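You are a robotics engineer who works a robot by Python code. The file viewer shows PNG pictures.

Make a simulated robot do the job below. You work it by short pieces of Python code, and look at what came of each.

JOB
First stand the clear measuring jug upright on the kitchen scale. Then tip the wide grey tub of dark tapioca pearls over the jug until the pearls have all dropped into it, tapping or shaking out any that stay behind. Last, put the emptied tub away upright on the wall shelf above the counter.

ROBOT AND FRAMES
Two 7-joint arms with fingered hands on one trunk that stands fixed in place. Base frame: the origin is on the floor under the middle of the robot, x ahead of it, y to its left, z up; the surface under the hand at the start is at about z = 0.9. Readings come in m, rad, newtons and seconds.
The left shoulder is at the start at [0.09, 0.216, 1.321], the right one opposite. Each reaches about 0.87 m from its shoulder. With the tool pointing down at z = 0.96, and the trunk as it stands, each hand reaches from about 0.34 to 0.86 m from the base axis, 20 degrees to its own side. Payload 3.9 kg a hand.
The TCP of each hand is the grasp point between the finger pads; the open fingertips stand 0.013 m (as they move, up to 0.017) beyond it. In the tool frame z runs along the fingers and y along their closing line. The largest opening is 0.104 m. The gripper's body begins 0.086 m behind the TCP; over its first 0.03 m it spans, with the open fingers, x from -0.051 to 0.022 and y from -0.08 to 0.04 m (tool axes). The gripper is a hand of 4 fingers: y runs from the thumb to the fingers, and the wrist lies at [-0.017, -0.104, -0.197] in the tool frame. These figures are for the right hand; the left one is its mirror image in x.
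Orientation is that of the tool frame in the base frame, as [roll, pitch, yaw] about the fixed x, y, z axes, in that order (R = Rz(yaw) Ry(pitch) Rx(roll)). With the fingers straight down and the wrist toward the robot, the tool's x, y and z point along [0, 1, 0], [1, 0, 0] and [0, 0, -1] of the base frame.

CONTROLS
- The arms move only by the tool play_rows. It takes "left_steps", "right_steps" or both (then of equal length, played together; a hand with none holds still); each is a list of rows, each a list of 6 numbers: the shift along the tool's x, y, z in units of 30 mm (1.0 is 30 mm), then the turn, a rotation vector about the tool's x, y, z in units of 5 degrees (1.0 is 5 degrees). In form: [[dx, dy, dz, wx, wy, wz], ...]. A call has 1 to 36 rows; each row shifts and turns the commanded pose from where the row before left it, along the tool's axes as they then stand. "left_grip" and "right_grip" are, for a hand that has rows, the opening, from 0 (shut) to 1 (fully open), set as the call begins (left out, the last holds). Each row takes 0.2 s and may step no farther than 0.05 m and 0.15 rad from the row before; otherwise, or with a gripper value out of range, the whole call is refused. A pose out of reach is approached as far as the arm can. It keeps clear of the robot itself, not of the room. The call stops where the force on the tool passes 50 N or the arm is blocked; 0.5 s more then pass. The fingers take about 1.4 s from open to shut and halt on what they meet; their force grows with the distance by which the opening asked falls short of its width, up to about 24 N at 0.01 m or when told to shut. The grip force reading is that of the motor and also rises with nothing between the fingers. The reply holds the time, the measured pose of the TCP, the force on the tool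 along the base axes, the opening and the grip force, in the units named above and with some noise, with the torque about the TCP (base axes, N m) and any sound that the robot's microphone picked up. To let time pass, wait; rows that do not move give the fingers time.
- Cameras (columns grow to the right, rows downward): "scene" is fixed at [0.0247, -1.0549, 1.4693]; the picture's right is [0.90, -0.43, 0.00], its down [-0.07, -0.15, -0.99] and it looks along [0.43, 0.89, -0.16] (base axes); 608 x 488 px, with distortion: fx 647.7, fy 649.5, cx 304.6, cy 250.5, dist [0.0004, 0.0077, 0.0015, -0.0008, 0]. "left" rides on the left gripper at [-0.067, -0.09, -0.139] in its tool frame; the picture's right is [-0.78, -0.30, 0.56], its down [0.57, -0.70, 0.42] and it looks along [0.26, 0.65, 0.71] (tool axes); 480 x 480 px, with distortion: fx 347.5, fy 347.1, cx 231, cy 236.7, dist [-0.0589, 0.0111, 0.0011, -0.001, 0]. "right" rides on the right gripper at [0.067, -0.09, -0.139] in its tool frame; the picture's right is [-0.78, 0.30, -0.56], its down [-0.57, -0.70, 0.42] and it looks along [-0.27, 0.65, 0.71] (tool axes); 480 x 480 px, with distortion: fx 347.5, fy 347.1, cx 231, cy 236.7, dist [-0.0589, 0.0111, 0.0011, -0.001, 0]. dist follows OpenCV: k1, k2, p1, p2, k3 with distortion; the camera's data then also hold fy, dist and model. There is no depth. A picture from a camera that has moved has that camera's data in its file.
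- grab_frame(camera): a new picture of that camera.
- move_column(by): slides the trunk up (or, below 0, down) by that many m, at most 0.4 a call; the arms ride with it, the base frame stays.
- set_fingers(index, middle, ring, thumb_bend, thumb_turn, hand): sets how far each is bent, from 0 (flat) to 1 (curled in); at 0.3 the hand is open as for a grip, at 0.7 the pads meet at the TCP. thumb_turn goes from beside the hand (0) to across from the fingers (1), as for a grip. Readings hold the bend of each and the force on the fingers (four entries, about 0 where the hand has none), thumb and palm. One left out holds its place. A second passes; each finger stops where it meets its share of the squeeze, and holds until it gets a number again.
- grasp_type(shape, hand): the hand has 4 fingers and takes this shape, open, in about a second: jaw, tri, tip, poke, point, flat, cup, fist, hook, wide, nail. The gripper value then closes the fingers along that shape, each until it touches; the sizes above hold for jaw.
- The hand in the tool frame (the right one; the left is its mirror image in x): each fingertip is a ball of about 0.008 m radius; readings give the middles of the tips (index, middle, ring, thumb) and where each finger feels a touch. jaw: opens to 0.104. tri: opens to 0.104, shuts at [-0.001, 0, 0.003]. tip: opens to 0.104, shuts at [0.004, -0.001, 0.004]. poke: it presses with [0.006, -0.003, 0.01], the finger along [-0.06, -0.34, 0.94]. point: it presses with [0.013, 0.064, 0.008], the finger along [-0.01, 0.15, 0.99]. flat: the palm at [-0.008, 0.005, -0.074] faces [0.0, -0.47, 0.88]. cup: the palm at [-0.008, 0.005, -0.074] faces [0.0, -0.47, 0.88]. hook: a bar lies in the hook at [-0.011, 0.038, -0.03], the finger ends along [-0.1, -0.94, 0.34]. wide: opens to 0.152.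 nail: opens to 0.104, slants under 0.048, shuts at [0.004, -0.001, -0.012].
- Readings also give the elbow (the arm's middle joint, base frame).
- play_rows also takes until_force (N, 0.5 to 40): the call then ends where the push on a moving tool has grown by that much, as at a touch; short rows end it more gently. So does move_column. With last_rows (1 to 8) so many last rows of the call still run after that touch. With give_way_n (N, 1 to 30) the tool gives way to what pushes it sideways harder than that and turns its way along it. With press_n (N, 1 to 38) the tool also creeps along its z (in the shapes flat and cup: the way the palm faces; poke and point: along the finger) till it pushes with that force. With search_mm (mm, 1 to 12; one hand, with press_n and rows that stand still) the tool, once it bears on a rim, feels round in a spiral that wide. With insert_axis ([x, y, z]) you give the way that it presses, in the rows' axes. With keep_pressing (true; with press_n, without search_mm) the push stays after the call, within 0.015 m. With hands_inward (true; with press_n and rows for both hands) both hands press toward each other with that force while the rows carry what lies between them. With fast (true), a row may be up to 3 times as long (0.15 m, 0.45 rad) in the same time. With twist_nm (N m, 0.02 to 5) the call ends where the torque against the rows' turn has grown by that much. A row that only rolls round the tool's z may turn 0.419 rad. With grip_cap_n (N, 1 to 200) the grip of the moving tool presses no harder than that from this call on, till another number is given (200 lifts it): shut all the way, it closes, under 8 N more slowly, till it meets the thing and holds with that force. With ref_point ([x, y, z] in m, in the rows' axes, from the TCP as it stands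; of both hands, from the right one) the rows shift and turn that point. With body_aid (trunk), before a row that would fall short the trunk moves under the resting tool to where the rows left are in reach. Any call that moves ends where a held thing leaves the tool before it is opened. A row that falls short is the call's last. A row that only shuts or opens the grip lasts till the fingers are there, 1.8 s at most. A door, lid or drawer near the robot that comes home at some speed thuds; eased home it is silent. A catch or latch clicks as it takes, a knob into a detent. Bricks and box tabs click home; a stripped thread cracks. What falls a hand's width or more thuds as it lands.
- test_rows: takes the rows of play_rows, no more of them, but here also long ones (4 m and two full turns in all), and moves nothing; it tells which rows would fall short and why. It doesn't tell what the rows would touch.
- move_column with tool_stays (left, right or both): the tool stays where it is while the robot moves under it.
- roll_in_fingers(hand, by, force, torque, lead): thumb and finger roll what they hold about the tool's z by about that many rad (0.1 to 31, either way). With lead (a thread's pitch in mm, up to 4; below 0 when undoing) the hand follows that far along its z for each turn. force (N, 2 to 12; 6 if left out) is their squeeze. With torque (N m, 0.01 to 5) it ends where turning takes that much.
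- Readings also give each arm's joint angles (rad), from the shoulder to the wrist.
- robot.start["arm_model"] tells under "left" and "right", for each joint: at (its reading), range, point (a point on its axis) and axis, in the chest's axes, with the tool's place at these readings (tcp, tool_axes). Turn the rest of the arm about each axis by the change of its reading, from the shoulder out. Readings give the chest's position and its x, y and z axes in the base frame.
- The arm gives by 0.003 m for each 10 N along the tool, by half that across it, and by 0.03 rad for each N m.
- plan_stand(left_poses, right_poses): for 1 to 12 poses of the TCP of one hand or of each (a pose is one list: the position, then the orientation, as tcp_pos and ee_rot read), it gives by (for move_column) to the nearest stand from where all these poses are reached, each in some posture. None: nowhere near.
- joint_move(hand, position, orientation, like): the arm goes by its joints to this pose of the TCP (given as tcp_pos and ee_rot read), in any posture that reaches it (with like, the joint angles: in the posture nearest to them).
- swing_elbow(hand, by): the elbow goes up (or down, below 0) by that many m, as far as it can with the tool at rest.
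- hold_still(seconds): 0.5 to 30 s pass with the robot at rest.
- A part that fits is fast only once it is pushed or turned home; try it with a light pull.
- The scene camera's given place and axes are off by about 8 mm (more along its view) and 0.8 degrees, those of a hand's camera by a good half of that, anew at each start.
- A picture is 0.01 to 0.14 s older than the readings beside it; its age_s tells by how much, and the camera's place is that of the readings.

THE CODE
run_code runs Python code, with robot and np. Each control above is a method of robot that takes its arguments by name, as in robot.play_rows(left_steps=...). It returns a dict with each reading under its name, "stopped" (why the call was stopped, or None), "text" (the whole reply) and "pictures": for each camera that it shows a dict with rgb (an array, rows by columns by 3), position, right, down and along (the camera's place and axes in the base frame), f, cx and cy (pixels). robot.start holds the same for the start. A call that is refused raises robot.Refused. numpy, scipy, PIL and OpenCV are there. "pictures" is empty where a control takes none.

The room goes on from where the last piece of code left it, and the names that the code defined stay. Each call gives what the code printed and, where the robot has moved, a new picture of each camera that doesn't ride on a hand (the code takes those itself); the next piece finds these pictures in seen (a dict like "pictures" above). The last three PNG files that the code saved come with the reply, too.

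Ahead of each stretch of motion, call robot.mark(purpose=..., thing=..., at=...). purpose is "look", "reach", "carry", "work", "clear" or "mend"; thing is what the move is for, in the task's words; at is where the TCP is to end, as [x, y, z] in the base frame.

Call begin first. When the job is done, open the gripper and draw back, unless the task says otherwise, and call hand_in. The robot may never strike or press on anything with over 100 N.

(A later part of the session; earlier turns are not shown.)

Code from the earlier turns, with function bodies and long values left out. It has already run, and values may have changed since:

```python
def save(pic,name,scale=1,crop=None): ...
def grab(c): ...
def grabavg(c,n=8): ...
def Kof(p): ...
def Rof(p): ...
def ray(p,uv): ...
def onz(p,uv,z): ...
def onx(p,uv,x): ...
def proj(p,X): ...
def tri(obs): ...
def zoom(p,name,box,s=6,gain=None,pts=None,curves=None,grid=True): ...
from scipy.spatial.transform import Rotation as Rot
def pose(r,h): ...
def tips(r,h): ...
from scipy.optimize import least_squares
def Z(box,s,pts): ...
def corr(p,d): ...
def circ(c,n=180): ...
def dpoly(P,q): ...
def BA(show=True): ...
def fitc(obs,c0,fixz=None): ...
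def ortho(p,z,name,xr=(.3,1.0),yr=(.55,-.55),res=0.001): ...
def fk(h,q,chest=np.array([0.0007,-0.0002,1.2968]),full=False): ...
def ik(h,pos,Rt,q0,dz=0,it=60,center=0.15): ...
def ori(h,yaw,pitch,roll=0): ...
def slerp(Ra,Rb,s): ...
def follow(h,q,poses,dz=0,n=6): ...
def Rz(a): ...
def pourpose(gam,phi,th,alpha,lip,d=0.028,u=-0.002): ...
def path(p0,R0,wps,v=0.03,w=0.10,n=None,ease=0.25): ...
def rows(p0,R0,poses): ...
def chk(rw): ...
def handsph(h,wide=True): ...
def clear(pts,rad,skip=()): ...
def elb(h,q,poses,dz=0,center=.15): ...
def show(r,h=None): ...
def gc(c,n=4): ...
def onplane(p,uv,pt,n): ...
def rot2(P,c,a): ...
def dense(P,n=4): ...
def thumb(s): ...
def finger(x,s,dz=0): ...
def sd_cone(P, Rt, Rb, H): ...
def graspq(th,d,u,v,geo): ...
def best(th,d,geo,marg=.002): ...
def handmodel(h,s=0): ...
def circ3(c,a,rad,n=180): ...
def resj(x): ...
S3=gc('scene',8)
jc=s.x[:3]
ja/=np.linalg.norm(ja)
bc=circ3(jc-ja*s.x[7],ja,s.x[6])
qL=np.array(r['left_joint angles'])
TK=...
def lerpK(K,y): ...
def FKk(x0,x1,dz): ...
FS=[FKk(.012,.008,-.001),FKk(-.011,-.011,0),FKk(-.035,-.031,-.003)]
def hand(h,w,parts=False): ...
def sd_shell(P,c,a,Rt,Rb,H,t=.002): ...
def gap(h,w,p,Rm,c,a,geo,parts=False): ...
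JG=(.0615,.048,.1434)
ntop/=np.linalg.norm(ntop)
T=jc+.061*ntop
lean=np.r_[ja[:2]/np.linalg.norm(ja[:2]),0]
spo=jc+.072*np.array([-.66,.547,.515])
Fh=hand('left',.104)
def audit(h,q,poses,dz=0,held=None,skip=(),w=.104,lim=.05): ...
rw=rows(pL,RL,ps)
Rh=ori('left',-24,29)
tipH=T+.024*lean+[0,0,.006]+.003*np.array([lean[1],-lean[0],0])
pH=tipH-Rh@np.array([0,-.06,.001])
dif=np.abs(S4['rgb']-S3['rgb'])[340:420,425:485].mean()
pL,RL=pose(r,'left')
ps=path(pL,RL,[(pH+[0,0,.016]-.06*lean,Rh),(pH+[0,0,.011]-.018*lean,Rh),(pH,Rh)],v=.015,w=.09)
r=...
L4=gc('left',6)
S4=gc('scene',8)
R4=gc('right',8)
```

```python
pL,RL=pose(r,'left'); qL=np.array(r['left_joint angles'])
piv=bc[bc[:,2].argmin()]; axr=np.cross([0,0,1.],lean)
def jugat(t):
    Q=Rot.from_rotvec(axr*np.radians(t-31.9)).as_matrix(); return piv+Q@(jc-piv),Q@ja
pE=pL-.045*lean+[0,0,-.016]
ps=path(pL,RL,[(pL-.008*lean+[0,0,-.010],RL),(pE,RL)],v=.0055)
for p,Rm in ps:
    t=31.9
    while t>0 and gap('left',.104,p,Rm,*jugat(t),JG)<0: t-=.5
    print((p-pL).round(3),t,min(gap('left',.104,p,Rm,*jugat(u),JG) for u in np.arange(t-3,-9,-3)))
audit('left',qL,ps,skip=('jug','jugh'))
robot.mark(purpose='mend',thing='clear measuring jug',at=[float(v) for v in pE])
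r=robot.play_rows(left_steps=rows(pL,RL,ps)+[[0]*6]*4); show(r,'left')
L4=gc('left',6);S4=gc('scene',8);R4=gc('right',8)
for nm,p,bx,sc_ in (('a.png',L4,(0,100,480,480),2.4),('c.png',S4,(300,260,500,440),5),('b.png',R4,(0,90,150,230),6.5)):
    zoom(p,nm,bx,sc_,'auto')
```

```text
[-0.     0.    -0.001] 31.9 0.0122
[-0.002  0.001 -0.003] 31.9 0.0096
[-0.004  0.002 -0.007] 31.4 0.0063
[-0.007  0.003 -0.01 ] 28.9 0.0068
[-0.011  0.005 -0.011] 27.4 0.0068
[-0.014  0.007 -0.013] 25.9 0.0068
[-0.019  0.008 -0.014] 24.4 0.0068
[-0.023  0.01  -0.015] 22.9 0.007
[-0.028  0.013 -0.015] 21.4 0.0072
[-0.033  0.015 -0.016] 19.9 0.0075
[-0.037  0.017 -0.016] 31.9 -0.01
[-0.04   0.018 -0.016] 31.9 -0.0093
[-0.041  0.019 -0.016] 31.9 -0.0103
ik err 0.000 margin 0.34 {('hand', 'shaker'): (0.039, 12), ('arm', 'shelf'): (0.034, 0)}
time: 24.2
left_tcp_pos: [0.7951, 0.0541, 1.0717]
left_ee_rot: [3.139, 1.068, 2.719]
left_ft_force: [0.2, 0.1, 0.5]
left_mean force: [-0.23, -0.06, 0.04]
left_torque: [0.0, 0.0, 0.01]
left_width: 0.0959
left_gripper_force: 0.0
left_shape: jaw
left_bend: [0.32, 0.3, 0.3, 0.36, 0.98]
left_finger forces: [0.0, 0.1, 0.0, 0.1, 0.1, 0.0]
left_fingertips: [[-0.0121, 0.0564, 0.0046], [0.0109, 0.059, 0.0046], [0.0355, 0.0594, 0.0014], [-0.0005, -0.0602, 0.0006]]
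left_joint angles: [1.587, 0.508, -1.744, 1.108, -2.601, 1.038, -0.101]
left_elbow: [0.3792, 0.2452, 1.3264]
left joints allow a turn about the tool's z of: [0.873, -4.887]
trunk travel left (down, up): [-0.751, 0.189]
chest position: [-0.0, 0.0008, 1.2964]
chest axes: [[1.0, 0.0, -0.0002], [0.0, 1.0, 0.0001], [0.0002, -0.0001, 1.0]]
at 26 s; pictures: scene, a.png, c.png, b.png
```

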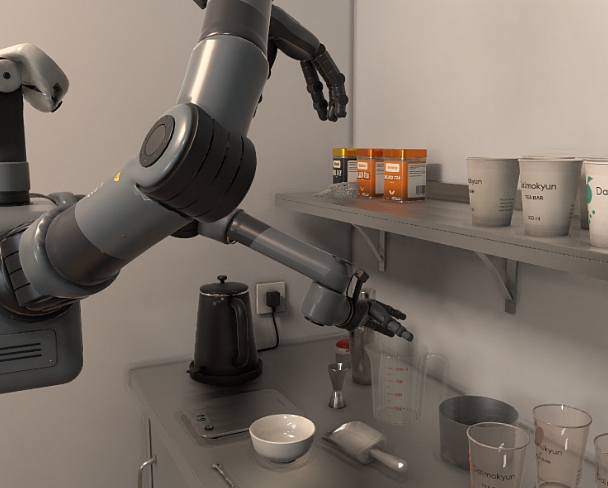

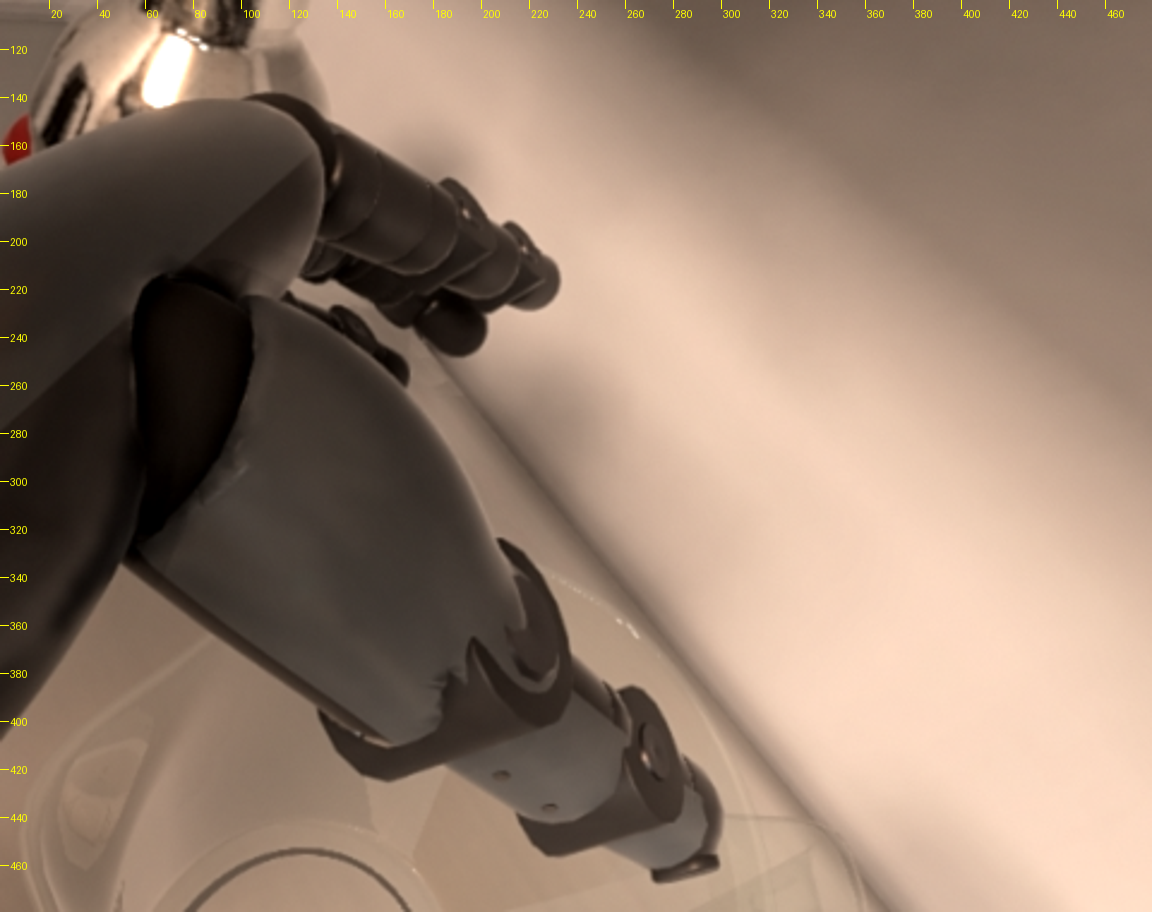

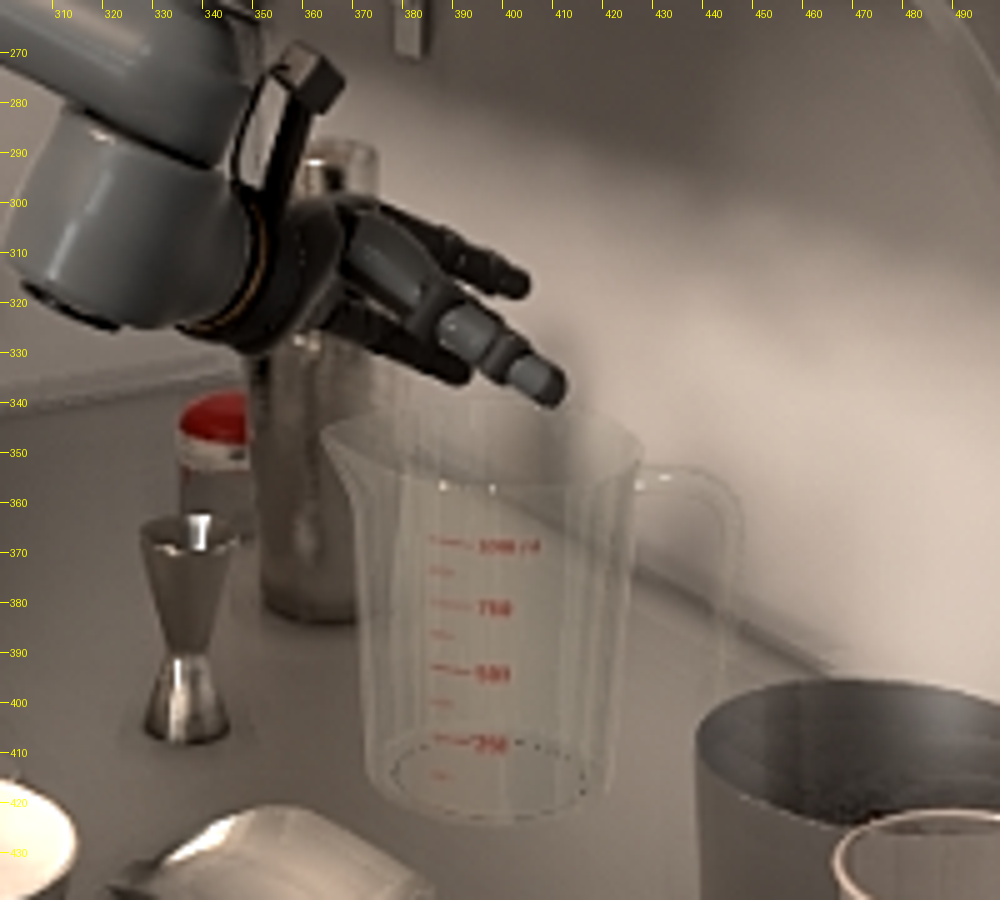

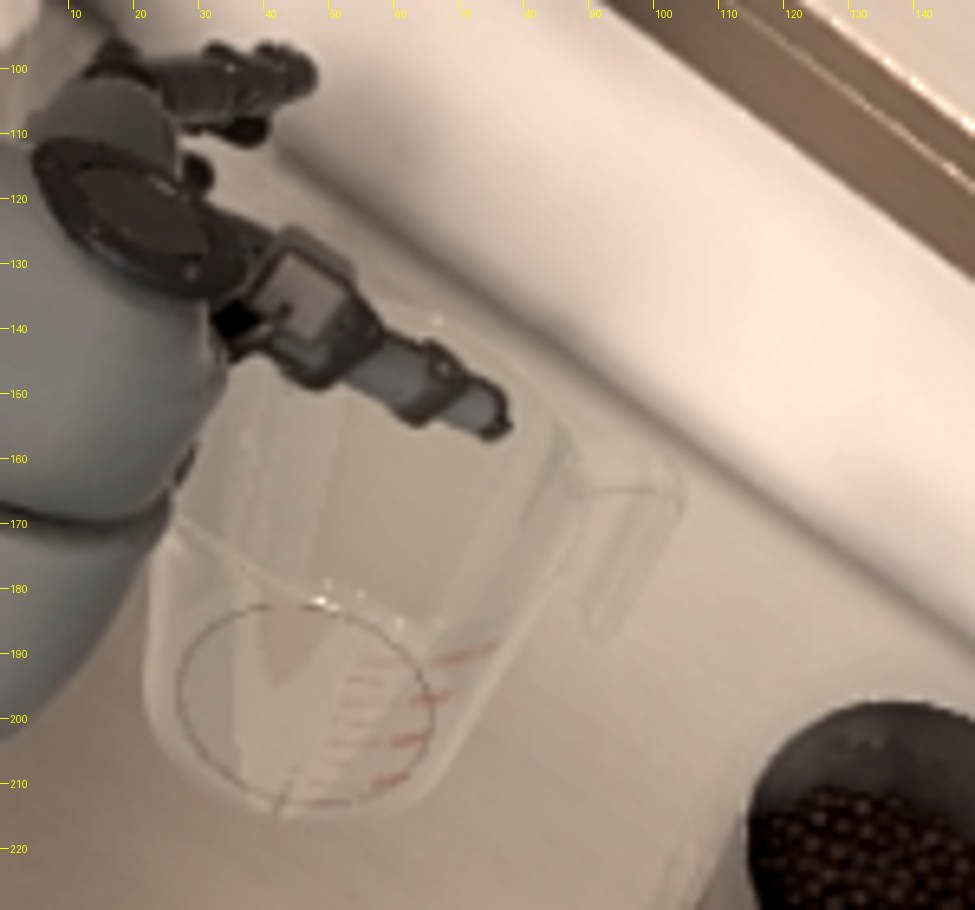

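```python
pL,RL=pose(r,'left'); qL=np.array(r['left_joint angles'])
cb,e=fitc([(R4,Z((0,90),6.5,[(177,690),(200,635),(275,605),(370,628),(433,710),(410,778),(325,804),(220,772)])),(L4,Z((0,100),2.4,[(188,908),(240,865),(305,850),(365,865),(408,908)])),(S4,Z((300,260),5,[(393,775),(410,752),(515,742),(545,748),(570,757),(585,780),(540,815),(490,818),(415,803)]))],[.755,.01,.902,.041],.902); print(cb,e)
cr,e=fitc([(R4,Z((0,90),6.5,[(320,600),(400,622),(250,565),(438,320),(555,425)])),(L4,Z((0,100),2.4,[(555,580),(625,625),(715,735),(765,850),(200,640)])),(S4,Z((300,260),5,[(443,484),(492,487),(600,475),(640,450),(610,420)]))],[.755,.01,1.044,.06],1.0435); print(cr,e)
spo=tri([(S4,Z((300,260),5,[(322,432)])[0]),(L4,Z((0,100),2.4,[(25,835)])[0])]); print('spout',spo)
hb=tri([(S4,Z((300,260),5,[(722,490)])[0]),(R4,Z((0,90),6.5,[(665,480)])[0])]); print('handle',hb,np.degrees(np.arctan2(*(hb[0][:2]-cb[:2])[::-1])))
def pinch(h,R0,Rb,H,th,skew,d,c=np.zeros(3)):
    # hand yaw 0; wall at TCP, radial direction = tool y turned toward the fingertips' side by skew
    Rm=ori(h,0,th); sg=1 if h=='left' else -1
    n=np.array([np.sin(np.radians(skew)),sg*np.cos(np.radians(skew)),0])
    rad=R0-.001-(R0-Rb)*d/H
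    return c+n*rad+[0,0,-d],Rm
def closing(h,p,Rm,geo):
    out=[]
    for i in range(4):
        for w in np.arange(.07,-.03,-.001):
            G=hand(h,max(w,.002),True)[i].copy()
            if w<.002: G[:,1]+=(1 if i==0 else -1)*(.002-w)/2*np.linspace(0,1,len(G))
            dd=sd_shell(p+G[:,:3]@Rm.T,np.zeros(3),np.array([0,0,1.]),*geo)-G[:,3]
            if dd.min()<=0: break
        k=len(G)-5; out.append('w%.0f tip%.1f shaft%.1f@%.2f'%(w*1e3,dd[-1]*1e3,dd[:k].min()*1e3,dd[:k].argmin()/(len(G)-1)))
    return out
for th in (30,40,50):
  for d in (.018,.026):
    for skew in (-10,0,10):
        p,Rm=pinch('left',.0615,.048,.1434,th,skew,d)
        print(th,d,skew,closing('left',p,Rm,JG),gap('left',.04,p,Rm,np.zeros(3),np.array([0,0,1.]),JG,True))
```

```text
[0.7519 0.012  0.902  0.0403] 0.6657753958054216
[0.7536 0.0127 1.0435 0.0598] 1.5413370863052496
spout (array([0.6945, 0.0514, 1.0469]), [0.0002, 0.0002])
handle (array([ 0.8232, -0.0461,  1.0311]), [0.0018, 0.0018]) -39.1858214963628
30 0.018 -10 ['w70 tip31.8 shaft-4.2@0.40', 'w5 tip-0.4 shaft7.1@0.72', 'w-0 tip-0.2 shaft9.0@0.72', 'w-11 tip-0.4 shaft10.8@0.72'] [-0.0056  0.0169  0.0194  0.0239  0.0335]
30 0.018 0 ['w52 tip24.2 shaft-0.0@0.36', 'w3 tip-0.2 shaft5.8@0.72', 'w-0 tip-0.4 shaft7.4@0.72', 'w-6 tip-0.3 shaft9.4@0.72'] [-0.0006  0.018   0.0195  0.0224  0.0259]
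30 0.018 10 ['w4 tip-0.5 shaft3.2@0.32', 'w1 tip-0.3 shaft4.3@0.72', 'w1 tip-0.3 shaft5.7@0.72', 'w-1 tip-0.2 shaft7.8@0.72'] [0.0046 0.0186 0.0189 0.0203 0.0181]
30 0.026 -10 ['w70 tip31.8 shaft-10.7@0.36', 'w5 tip-0.4 shaft7.1@0.72', 'w-0 tip-0.2 shaft9.0@0.72', 'w-11 tip-0.4 shaft10.8@0.72'] [-0.012   0.0169  0.0194  0.0239  0.0294]
30 0.026 0 ['w70 tip33.1 shaft-5.9@0.32', 'w3 tip-0.2 shaft5.8@0.72', 'w-0 tip-0.4 shaft7.4@0.72', 'w-6 tip-0.3 shaft9.5@0.72'] [-0.0071  0.018   0.0195  0.0224  0.0227]
30 0.026 10 ['w70 tip29.9 shaft-1.0@0.24', 'w1 tip-0.3 shaft4.3@0.72', 'w1 tip-0.3 shaft5.7@0.72', 'w-1 tip-0.2 shaft7.8@0.72'] [-0.002   0.0186  0.0189  0.0204  0.0143]
40 0.018 -10 ['w2 tip-0.5 shaft0.6@0.44', 'w5 tip-0.3 shaft6.7@0.72', 'w-1 tip-0.4 shaft8.6@0.72', 'w-14 tip-0.2 shaft11.0@0.72'] [0.0029 0.017  0.0197 0.0251 0.0348]
40 0.018 0 ['w3 tip-0.3 shaft6.0@0.40', 'w3 tip-0.0 shaft5.7@0.72', 'w-0 tip-0.4 shaft7.2@0.72', 'w-8 tip-0.4 shaft9.5@0.72'] [0.0086 0.0183 0.0195 0.0231 0.0287]
40 0.018 10 ['w4 tip-0.4 shaft12.4@0.80', 'w1 tip-0.0 shaft4.4@0.72', 'w2 tip-0.1 shaft5.8@0.72', 'w-1 tip-0.0 shaft8.1@0.72'] [0.0149 0.0189 0.0187 0.0205 0.0211]
40 0.026 -10 ['w70 tip31.6 shaft-1.4@0.40', 'w5 tip-0.3 shaft6.7@0.72', 'w-1 tip-0.4 shaft8.6@0.72', 'w-14 tip-0.2 shaft11.0@0.72'] [-0.003   0.017   0.0197  0.0251  0.0298]
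40 0.026 0 ['w3 tip-0.3 shaft0.9@0.36', 'w3 tip-0.0 shaft5.7@0.72', 'w-0 tip-0.4 shaft7.3@0.72', 'w-8 tip-0.3 shaft9.5@0.72'] [0.0029 0.0183 0.0195 0.0231 0.0232]
40 0.026 10 ['w4 tip-0.4 shaft7.4@0.28', 'w1 tip-0.0 shaft4.4@0.72', 'w2 tip-0.1 shaft5.9@0.72', 'w-2 tip-0.5 shaft7.8@0.72'] [0.0092 0.0189 0.0187 0.0205 0.0167]
50 0.018 -10 ['w3 tip-0.1 shaft7.5@0.52', 'w5 tip-0.2 shaft6.3@0.72', 'w-1 tip-0.0 shaft8.4@0.72', 'w-18 tip-0.4 shaft10.5@0.72'] [0.0108 0.0171 0.0199 0.0262 0.0379]
50 0.018 0 ['w3 tip-0.3 shaft10.6@0.80', 'w2 tip-0.3 shaft5.2@0.72', 'w-0 tip-0.3 shaft7.0@0.72', 'w-10 tip-0.4 shaft9.3@0.72'] [0.0168 0.0185 0.0195 0.0237 0.0317]
50 0.018 10 ['w4 tip-0.4 shaft12.4@0.80', 'w-0 tip-0.2 shaft4.3@0.72', 'w2 tip-0.3 shaft5.6@0.72', 'w-2 tip-0.2 shaft7.9@0.72'] [0.0168 0.0193 0.0185 0.0207 0.0254]
50 0.026 -10 ['w3 tip-0.1 shaft2.9@0.40', 'w5 tip-0.2 shaft6.3@0.72', 'w-1 tip-0.0 shaft8.4@0.72', 'w-18 tip-0.4 shaft10.6@0.72'] [0.0054 0.0171 0.0199 0.0262 0.0314]
50 0.026 0 ['w3 tip-0.3 shaft9.1@0.40', 'w2 tip-0.3 shaft5.2@0.72', 'w-0 tip-0.3 shaft7.1@0.72', 'w-10 tip-0.3 shaft9.4@0.72'] [0.0121 0.0185 0.0195 0.0238 0.0265]
50 0.026 10 ['w4 tip-0.4 shaft12.4@0.80', 'w-0 tip-0.2 shaft4.3@0.72', 'w2 tip-0.3 shaft5.6@0.72', 'w-2 tip-0.1 shaft7.9@0.72'] [0.0168 0.0193 0.0185 0.0207 0.0196]
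at 26 s; pictures: none, as the robot has not moved
```

```python
JUG=np.array([.753,.0125]); jc0=np.r_[JUG,1.0435]; up=np.array([0,0,1.]); JG=(.0607,.048,.1434)
yawL=-24
pp,Rp=pinch('left',.0607,.048,.1434,42,5,.025)
pP=jc0+Rz(yawL)@pp; RP=Rz(yawL)@Rp; print(pP)
ps=path(pL,RL,[(pP+[-.003,.001,.032],ori('left',yawL,38)),(pP,RP)],v=.009,w=.05)
for i,(p,Rm) in enumerate(ps):
    w=max(.036,.096-.06*max(0,i*.2-.1)); print(i,round(w,3),gap('left',w,p,Rm,jc0,up,JG,True))
audit('left',qL,ps,skip=('jug','jugh'),w=.06)
robot.mark(purpose='mend',thing='clear measuring jug',at=[float(v) for v in pP])
r=robot.play_rows(left_steps=rows(pL,RL,ps),left_grip=0.35); show(r,'left')
L4=gc('left',6);S4=gc('scene',8);R4=gc('right',8)
for nm,p,bx,sc_ in (('a.png',L4,(0,100,480,480),2.4),('c.png',S4,(300,260,500,440),5),('b.png',R4,(0,90,150,230),6.5)):
    zoom(p,nm,bx,sc_,'auto',pts=proj(p,tips(r,'left')),curves=[proj(p,circ3(jc0,up,.06))])
```

```text
[0.7809 0.0628 1.0185]
0 0.096 [0.0376 0.0563 0.0458 0.0423 0.0361]
1 0.09 [0.0398 0.0514 0.0419 0.0399 0.0385]
2 0.078 [0.04   0.0425 0.0349 0.0354 0.0414]
3 0.066 [0.0338 0.0338 0.0287 0.0311 0.0421]
4 0.054 [0.028  0.0254 0.0231 0.0262 0.0398]
5 0.042 [0.0216 0.0177 0.0178 0.021  0.036 ]
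6 0.036 [0.0167 0.0148 0.0155 0.0187 0.0317]
7 0.036 [0.012  0.0158 0.0164 0.0194 0.0268]
8 0.036 [0.0091 0.0165 0.0169 0.0198 0.0232]
9 0.036 [0.0081 0.0168 0.0171 0.0199 0.0217]
ik err 0.000 margin 0.30 {('hand', 'jigger'): (0.047, 9)}
time: 28.5
left_tcp_pos: [0.782, 0.0621, 1.0188]
left_ee_rot: [-3.138, 0.836, 2.727]
left_ft_force: [-0.3, 0.6, 0.4]
left_torque: [0.01, -0.02, 0.04]
left_width: 0.0363
left_gripper_force: 0.1
left_shape: jaw
left_bend: [0.56, 0.56, 0.56, 0.56, 1.0]
left_finger forces: [0.0, 0.0, 0.0, 0.0, 0.1, 0.0]
left_fingertips: [[-0.0083, 0.0262, 0.0032], [0.0102, 0.0265, 0.0038], [0.032, 0.0264, -0.0003], [0.0004, -0.0268, 0.003]]
left_joint angles: [1.539, 0.468, -1.737, 1.005, -2.41, 1.026, -0.368]
left_elbow: [0.3815, 0.2395, 1.3075]
left joints allow a turn about the tool's z of: [0.873, -1.396]
trunk travel left (down, up): [-0.751, 0.189]
chest position: [-0.0, 0.0007, 1.2964]
chest axes: [[1.0, 0.0, -0.0002], [0.0, 1.0, 0.0001], [0.0002, -0.0001, 1.0]]
at 29 s; pictures: scene, a.png, c.png, b.png
```

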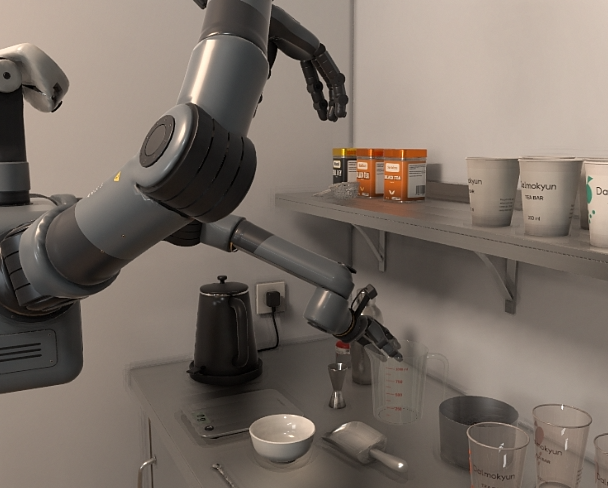

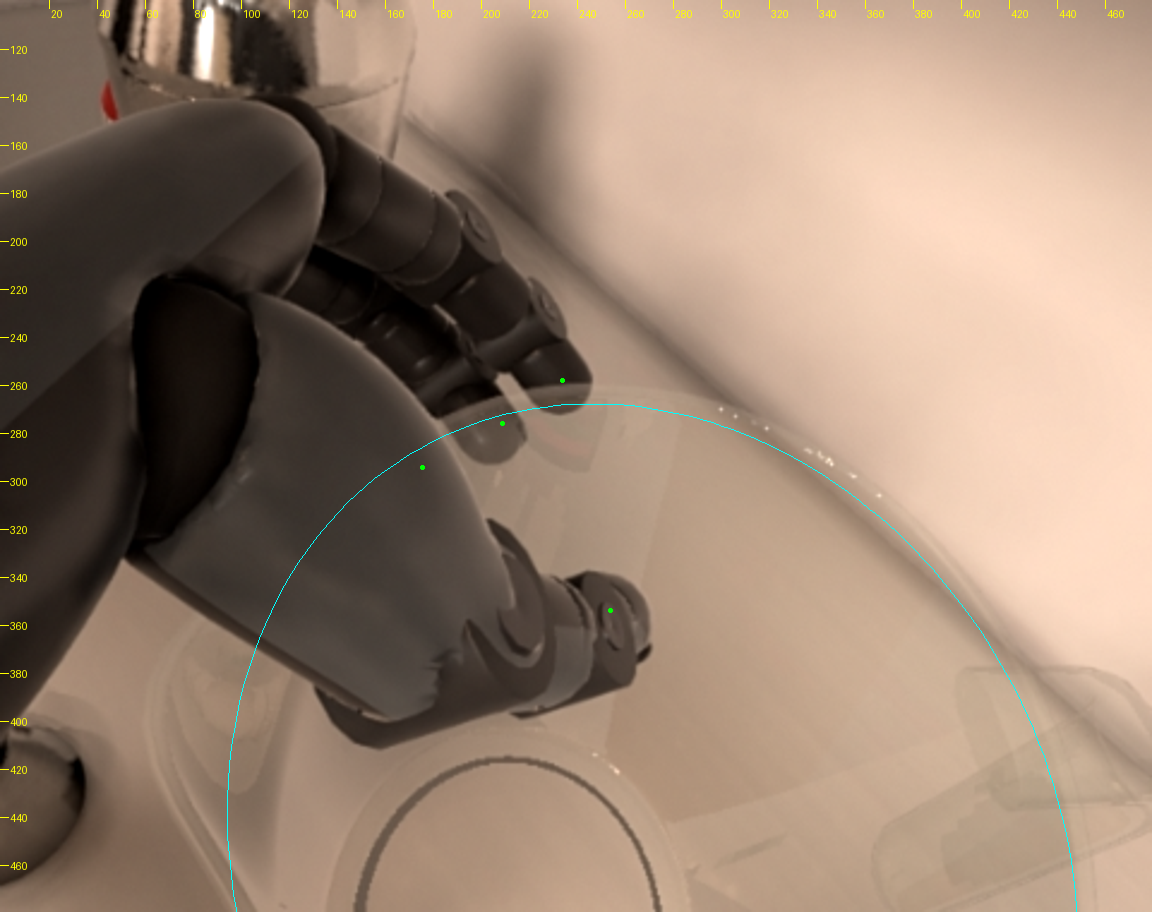

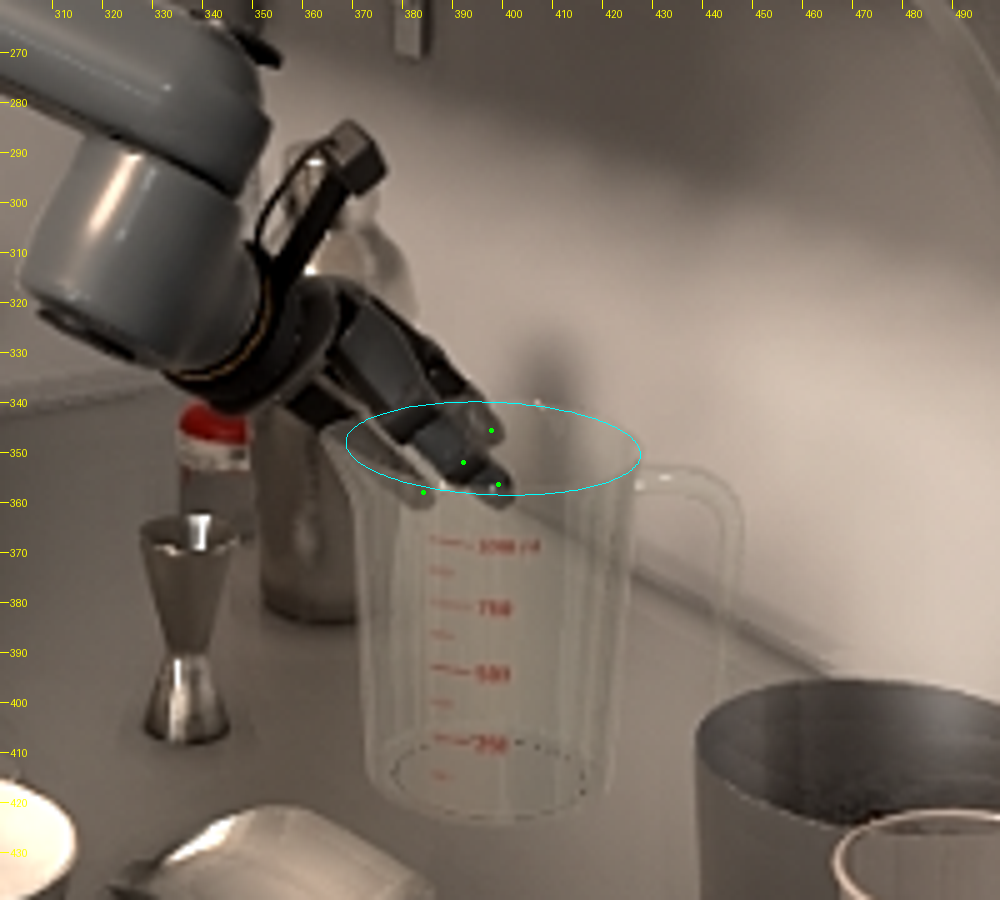

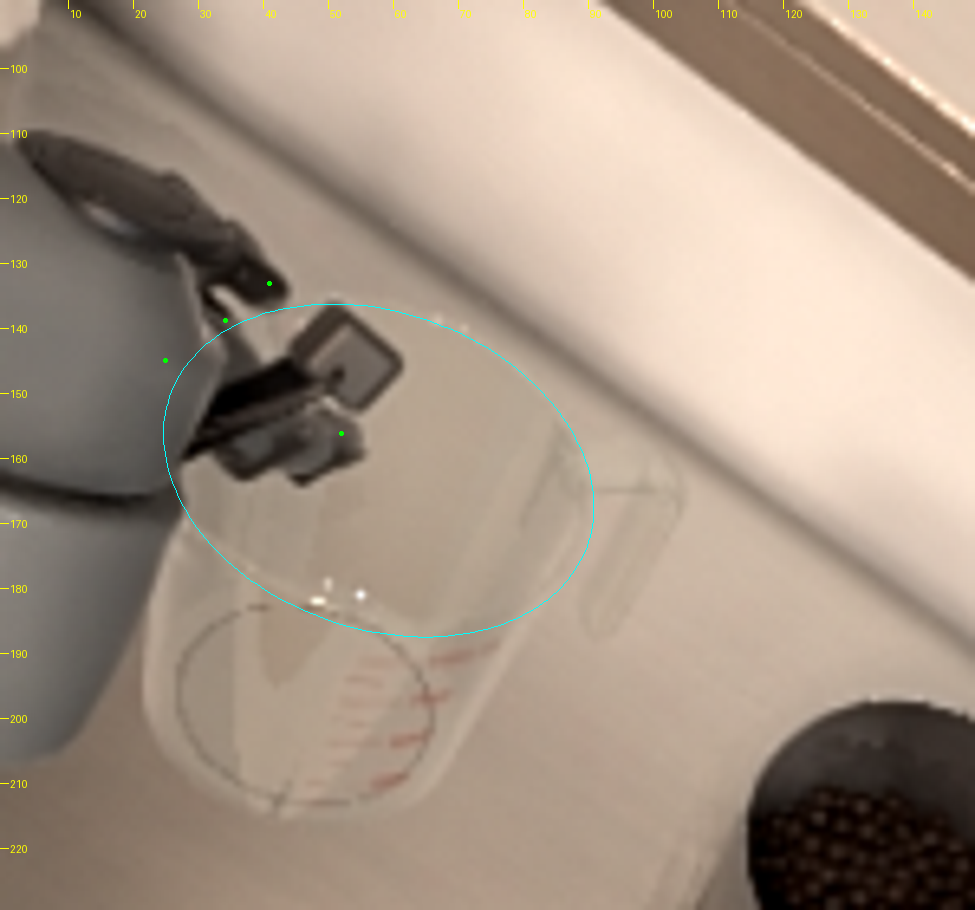

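```python
r=robot.play_rows(left_steps=[[0]*6]*6,left_grip=0.0,grip_cap_n=200); show(r,'left')
L5=gc('left',6);S5=gc('scene',8);R5=gc('right',8)
for nm,p,bx,sc_ in (('a.png',L5,(0,100,480,480),2.4),('c.png',S5,(300,260,500,440),5)):
    zoom(p,nm,bx,sc_,'auto',pts=proj(p,tips(r,'left')),curves=[proj(p,circ3(jc0,up,.06))])
```

```text
time: 31.5
left_tcp_pos: [0.782, 0.0626, 1.0186]
left_ee_rot: [-3.141, 0.838, 2.724]
left_ft_force: [-0.2, 0.9, -0.3]
left_mean force: [0.01, 0.1, 0.04]
left_torque: [-0.01, 0.0, -0.01]
left_width: 0.0008
left_gripper_force: 23.7
left_shape: jaw
left_bend: [0.7, 0.7, 0.71, 0.71, 1.0]
left_finger forces: [12.4, 5.4, 3.2, 0.0, 21.0, 0.0]
left_fingertips: [[-0.007, 0.0073, 0.0022], [0.0111, 0.0072, 0.0036], [0.0302, 0.003, 0.0006], [0.0003, -0.006, 0.0018]]
left_touch: [[-0.0086, 0.0021, 0.0031], [0.0113, 0.0023, 0.0029], [0.0279, -0.0023, 0.0011], [0.0006, -0.0006, 0.0019]]
left_joint angles: [1.541, 0.469, -1.738, 1.007, -2.412, 1.026, -0.368]
left_elbow: [0.3801, 0.2399, 1.3107]
left joints allow a turn about the tool's z of: [0.873, -1.396]
trunk travel left (down, up): [-0.751, 0.189]
chest position: [0.0001, 0.0008, 1.2964]
chest axes: [[1.0, 0.0, -0.0003], [0.0, 1.0, 0.0001], [0.0003, -0.0001, 1.0]]
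at 32 s; pictures: scene, a.png, c.png
```

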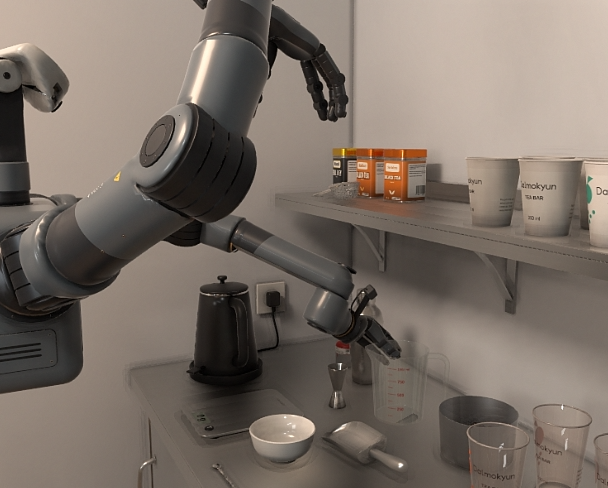

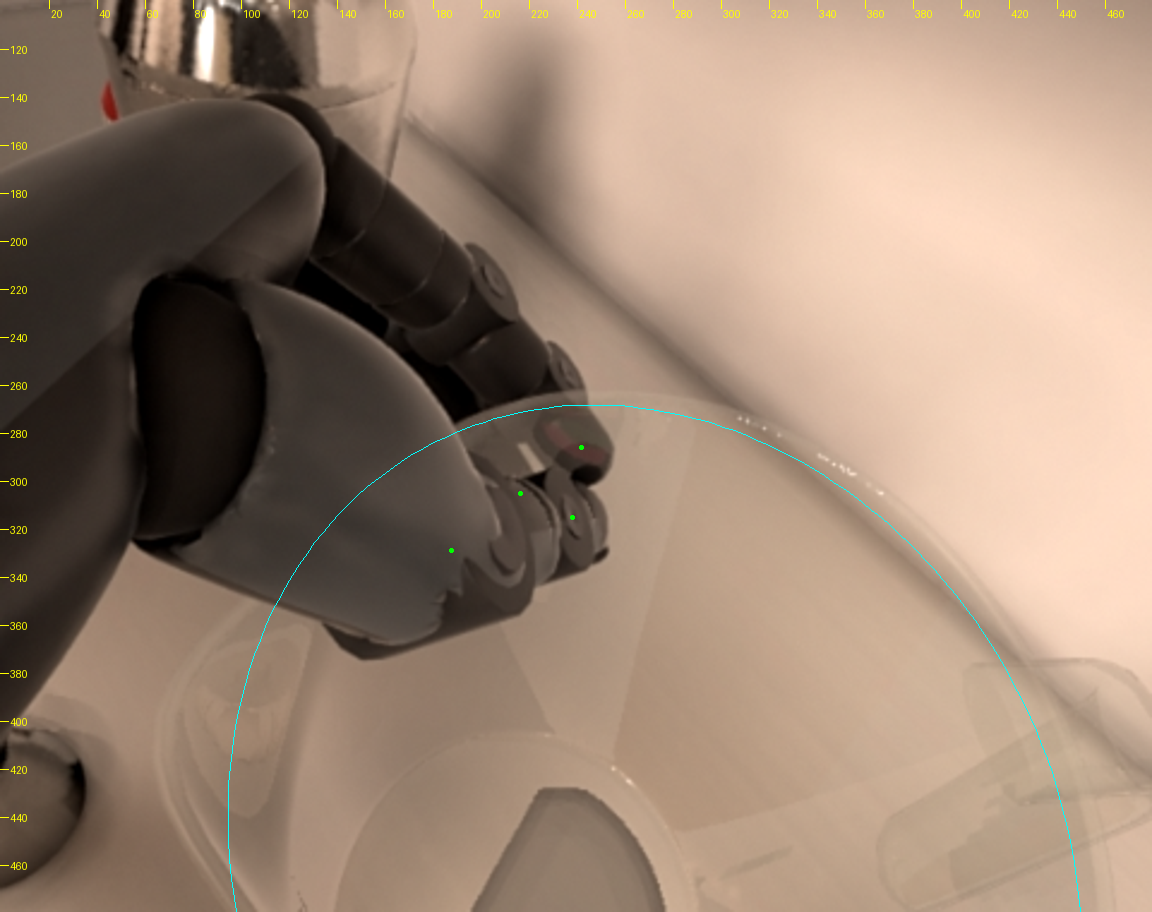

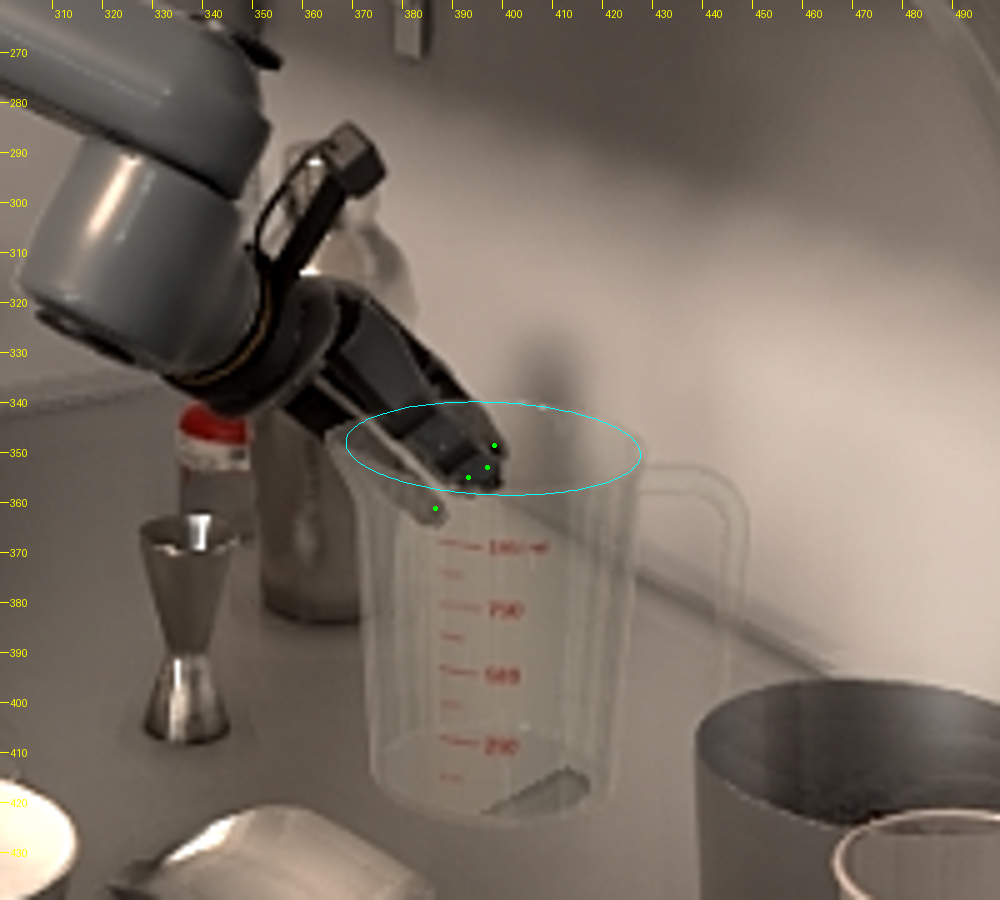

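```python
pL,RL=pose(r,'left'); pL0,RL0=pL,RL
robot.mark(purpose='carry',thing='clear measuring jug',at=[.485,.2,1.037])
ps=path(pL,RL,[(pL+np.array([-.008,-.003,.025]),RL)],v=.009)
r=robot.play_rows(left_steps=rows(pL,RL,ps)+[[0]*6]*3); show(r,'left')
L6=gc('left',6);S6=gc('scene',8);R6=gc('right',8)
dd=np.array([-.008,-.003,.025])
for nm,p,bx,sc_ in (('a.png',L6,(0,100,480,480),2.4),('c.png',S6,(330,290,470,440),7),('b.png',R6,(0,100,130,230),7.5)):
    zoom(p,nm,bx,sc_,'auto',pts=proj(p,tips(r,'left')),curves=[proj(p,circ3(jc0+dd,up,.06)),proj(p,circ3(jc0+dd-[0,0,.1434],up,.048))])
```

```text
time: 33.1
left_tcp_pos: [0.774, 0.0602, 1.0442]
left_ee_rot: [3.141, 0.837, 2.723]
left_ft_force: [-0.6, 0.1, -1.2]
left_mean force: [0.24, -0.23, -1.49]
left_torque: [0.1, 0.0, -0.03]
left_width: 0.0002
left_gripper_force: 24.2
left_shape: jaw
left_bend: [0.7, 0.7, 0.71, 0.71, 1.0]
left_finger forces: [12.3, 5.6, 3.3, 0.1, 21.2, 0.0]
left_fingertips: [[-0.007, 0.0073, 0.0022], [0.0111, 0.0072, 0.0036], [0.0298, 0.004, 0.0001], [-0.0005, -0.007, 0.0026]]
left_touch: [[-0.0072, 0.0024, 0.0041], [0.0108, 0.002, 0.0026], [0.028, -0.0023, 0.002], [0.0014, -0.0005, 0.0016]]
left_joint angles: [1.587, 0.518, -1.731, 1.094, -2.388, 1.072, -0.37]
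left_elbow: [0.3782, 0.2497, 1.3259]
left joints allow a turn about the tool's z of: [0.873, -1.92]
trunk travel left (down, up): [-0.751, 0.189]
chest position: [0.0002, 0.0008, 1.2964]
chest axes: [[1.0, 0.0, -0.0004], [0.0, 1.0, 0.0001], [0.0004, -0.0001, 1.0]]
at 33 s; pictures: scene, a.png, c.png, b.png
```

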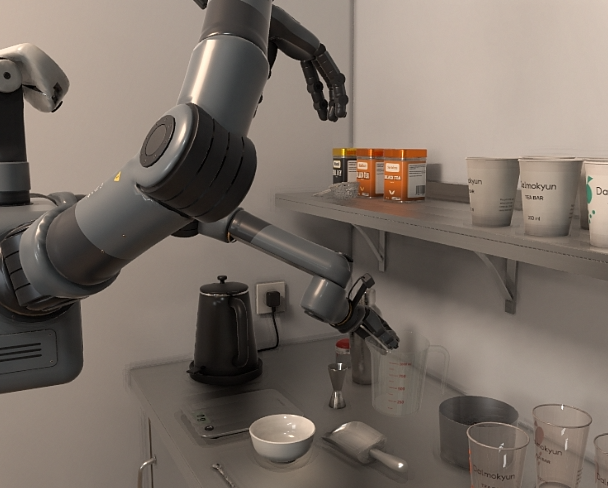

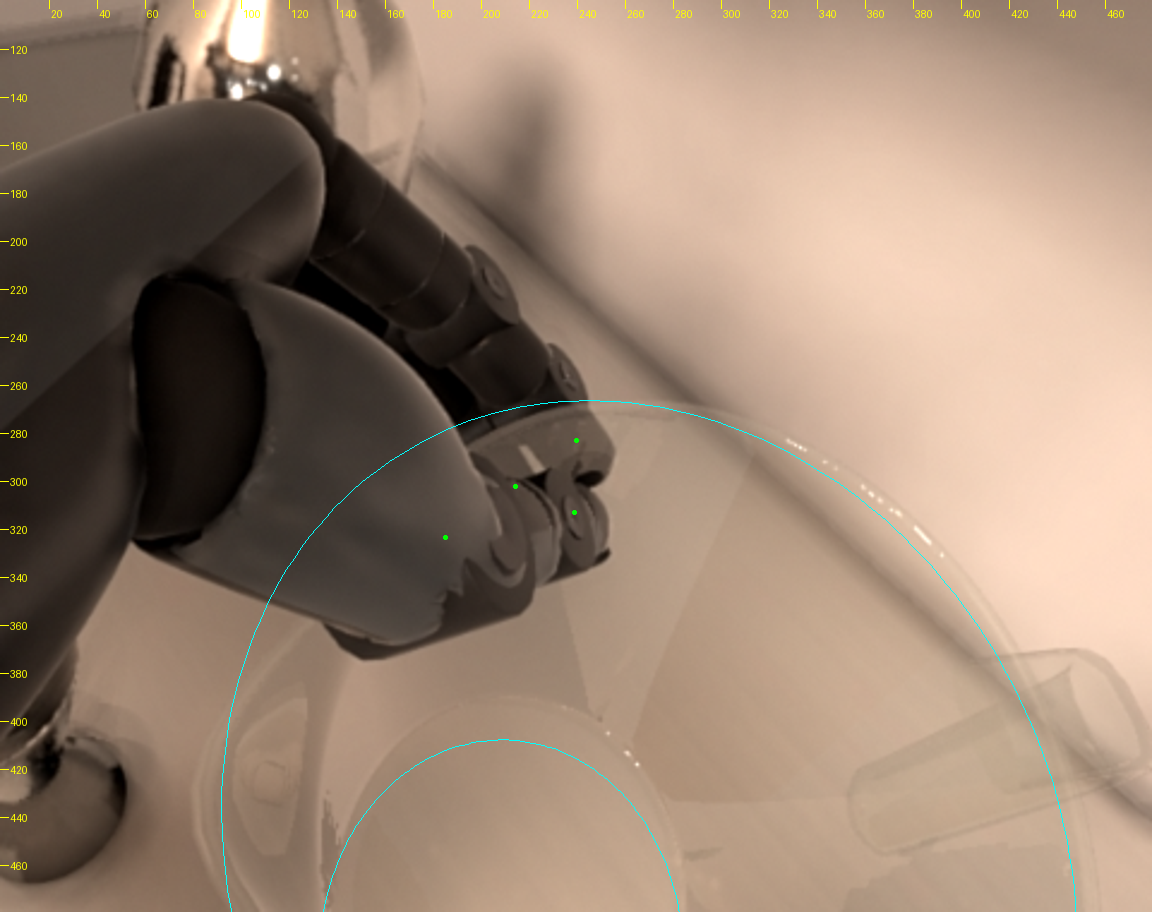

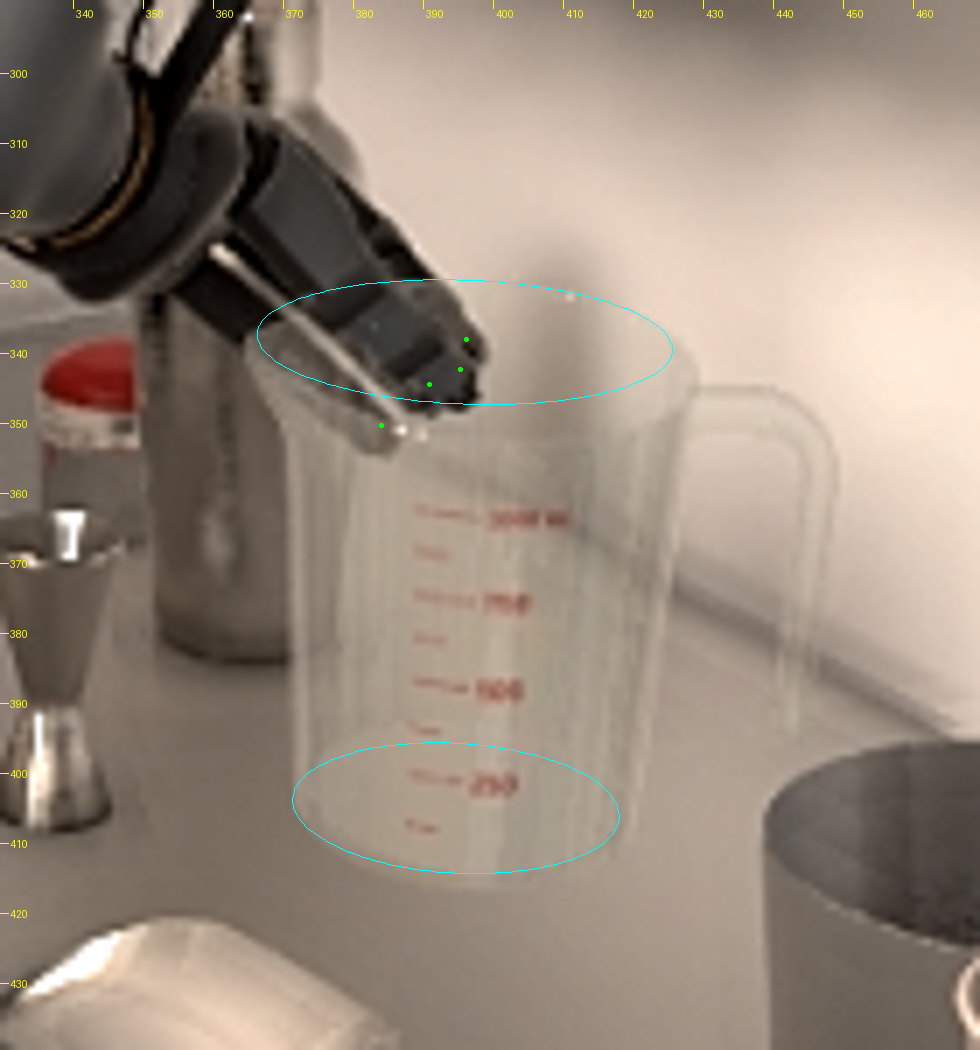

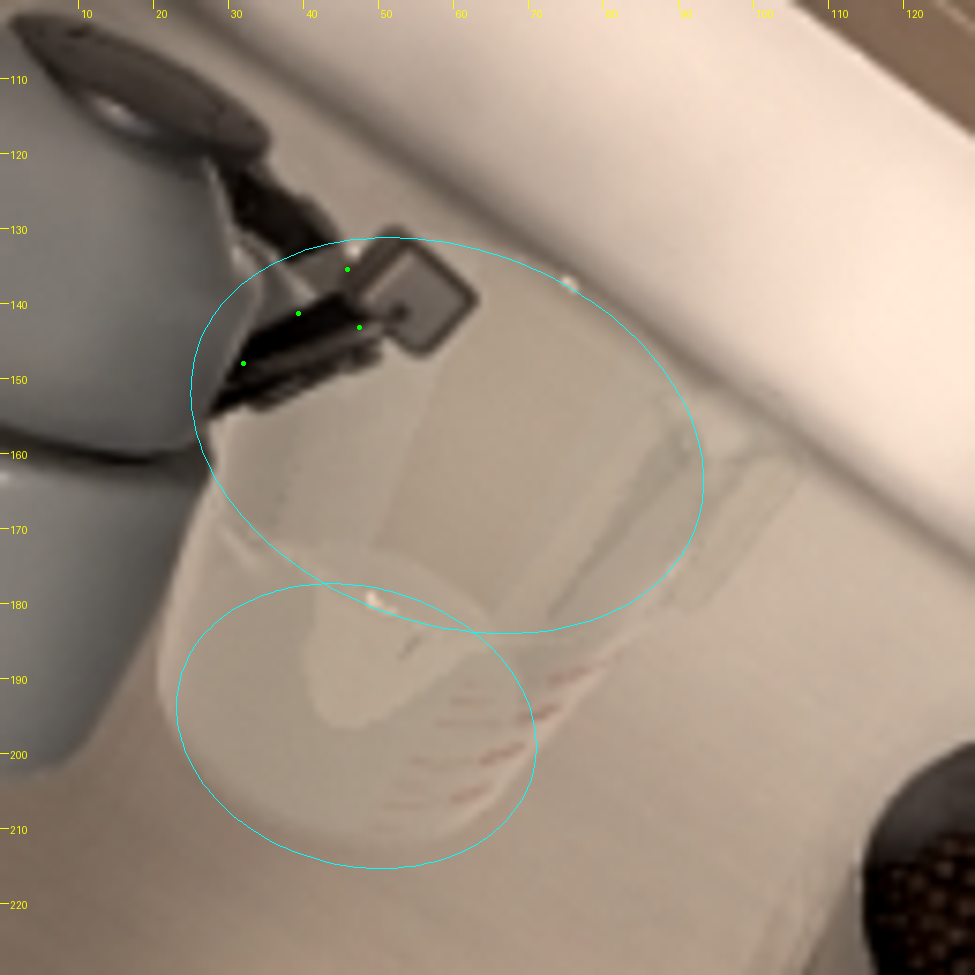

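```python
pL,RL=pose(r,'left'); qL=np.array(r['left_joint angles'])
bl,bs,br=(0,100),(330,290),(0,100)
rimo=[(L6,Z(bl,2.4,[(590,402),(700,407),(800,440),(900,505),(1000,620)])),(S6,Z(bs,7,[(700,380),(660,330)]))]
rimm=[(L6,Z(bl,2.4,[(795,445),(870,493),(922,535)])),(S6,Z(bs,7,[(570,297),(402,430),(560,440)])),(R6,Z(br,7.5,[(570,284),(372,600),(355,250)]))]
boto=[(S6,Z(bs,7,[(297,815),(350,860),(480,885),(600,870),(630,835)])),(R6,Z(br,7.5,[(157,690),(190,775),(290,838),(380,852)])),(L6,Z(bl,2.4,[(500,695),(600,722),(660,785),(686,870),(400,730)]))]
s=least_squares(resj,[.745,.01,1.066,0,-.05,.0605,.047,.143],x_scale=.01,loss='soft_l1'); print(s.x,s.fun.round(1))
jc=s.x[:3]; ja=np.array([s.x[3],s.x[4],1]); ja/=np.linalg.norm(ja); JG=tuple(s.x[5:8])
jcT,jaT=RL.T@(jc-pL),RL.T@ja; print(jcT,jaT,np.degrees(np.arccos(ja[2])))
heldJ=np.vstack([circ3(jcT,jaT,.062,24),circ3(jcT-.07*jaT,jaT,.055,24),circ3(jcT-.144*jaT,jaT,.049,24)]+[[RL.T@(jc+.102*np.array([np.cos(-.55),np.sin(-.55),0])-k*ja-pL)] for k in (.02,.07,.12)])
def level(Rm,aT):
    a=Rm@aT; v=np.cross(a,up); return Rot.from_rotvec(v/np.linalg.norm(v)*np.arccos(a[2])).as_matrix()@Rm
SC=np.array([.476,.144])
def jugpose(xy,zb,dyaw):
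    Rm=Rz(dyaw)@level(RL,jaT); return np.r_[xy,zb+JG[2]]-Rm@jcT,Rm
wp=[jugpose((.69,.008),.975,5),jugpose((.60,.025),.995,12),jugpose((.50,.12),.975,20),jugpose(SC,.938,22)]
ps=path(pL,RL,wp,v=.028,w=.08)
q=audit('left',qL,ps,held=heldJ,skip=('jug','jugh'),w=.002); print(q,wp[-1][0])
rw=rows(pL,RL,ps); print(chk(rw)); print(robot.test_rows(left_steps=rw)['text'])
```

```text
[ 0.7508  0.0028  1.0654 -0.0184 -0.0958  0.061   0.0514  0.1435] [ 0.1  0.1  0.8  1.3  0.7 -0.7 -1.4 -0.5 -1.1 -0.2 -1.3  1.1  0.3 -1.
 -0.4 -0.4  0.3  0.4 -0.3  0.2 -0.5  0.5  0.8  0.  -0.3 -0.9  0.1  0.7
 -0.2  0.2  0.5  1.5  0.2]
[-0.0171 -0.0619 -0.0127] [-0.7539 -0.0942 -0.6503] 5.5713886421723595
ik err 0.000 margin 0.23 {('held', 'jigger'): (0.033, 6), ('held', 'bowl'): (0.043, 11), ('held', 'scoop1'): (0.031, 4), ('held', 'counter'): (0.02, 0), ('held', 'scale'): (0.02, 18)}
[ 1.8851  0.9855 -2.0909  2.288  -2.2761  1.5908  0.5273] [0.4765 0.2036 1.0545]
(19, np.float64(0.0289), np.float64(0.036))
every row is in reach
left fingertips at the last pose, as now bent (base frame): [[0.483, 0.211, 1.057], [0.471, 0.21, 1.044], [0.456, 0.206, 1.032], [0.477, 0.196, 1.054]]
at 33 s; pictures: scene
```

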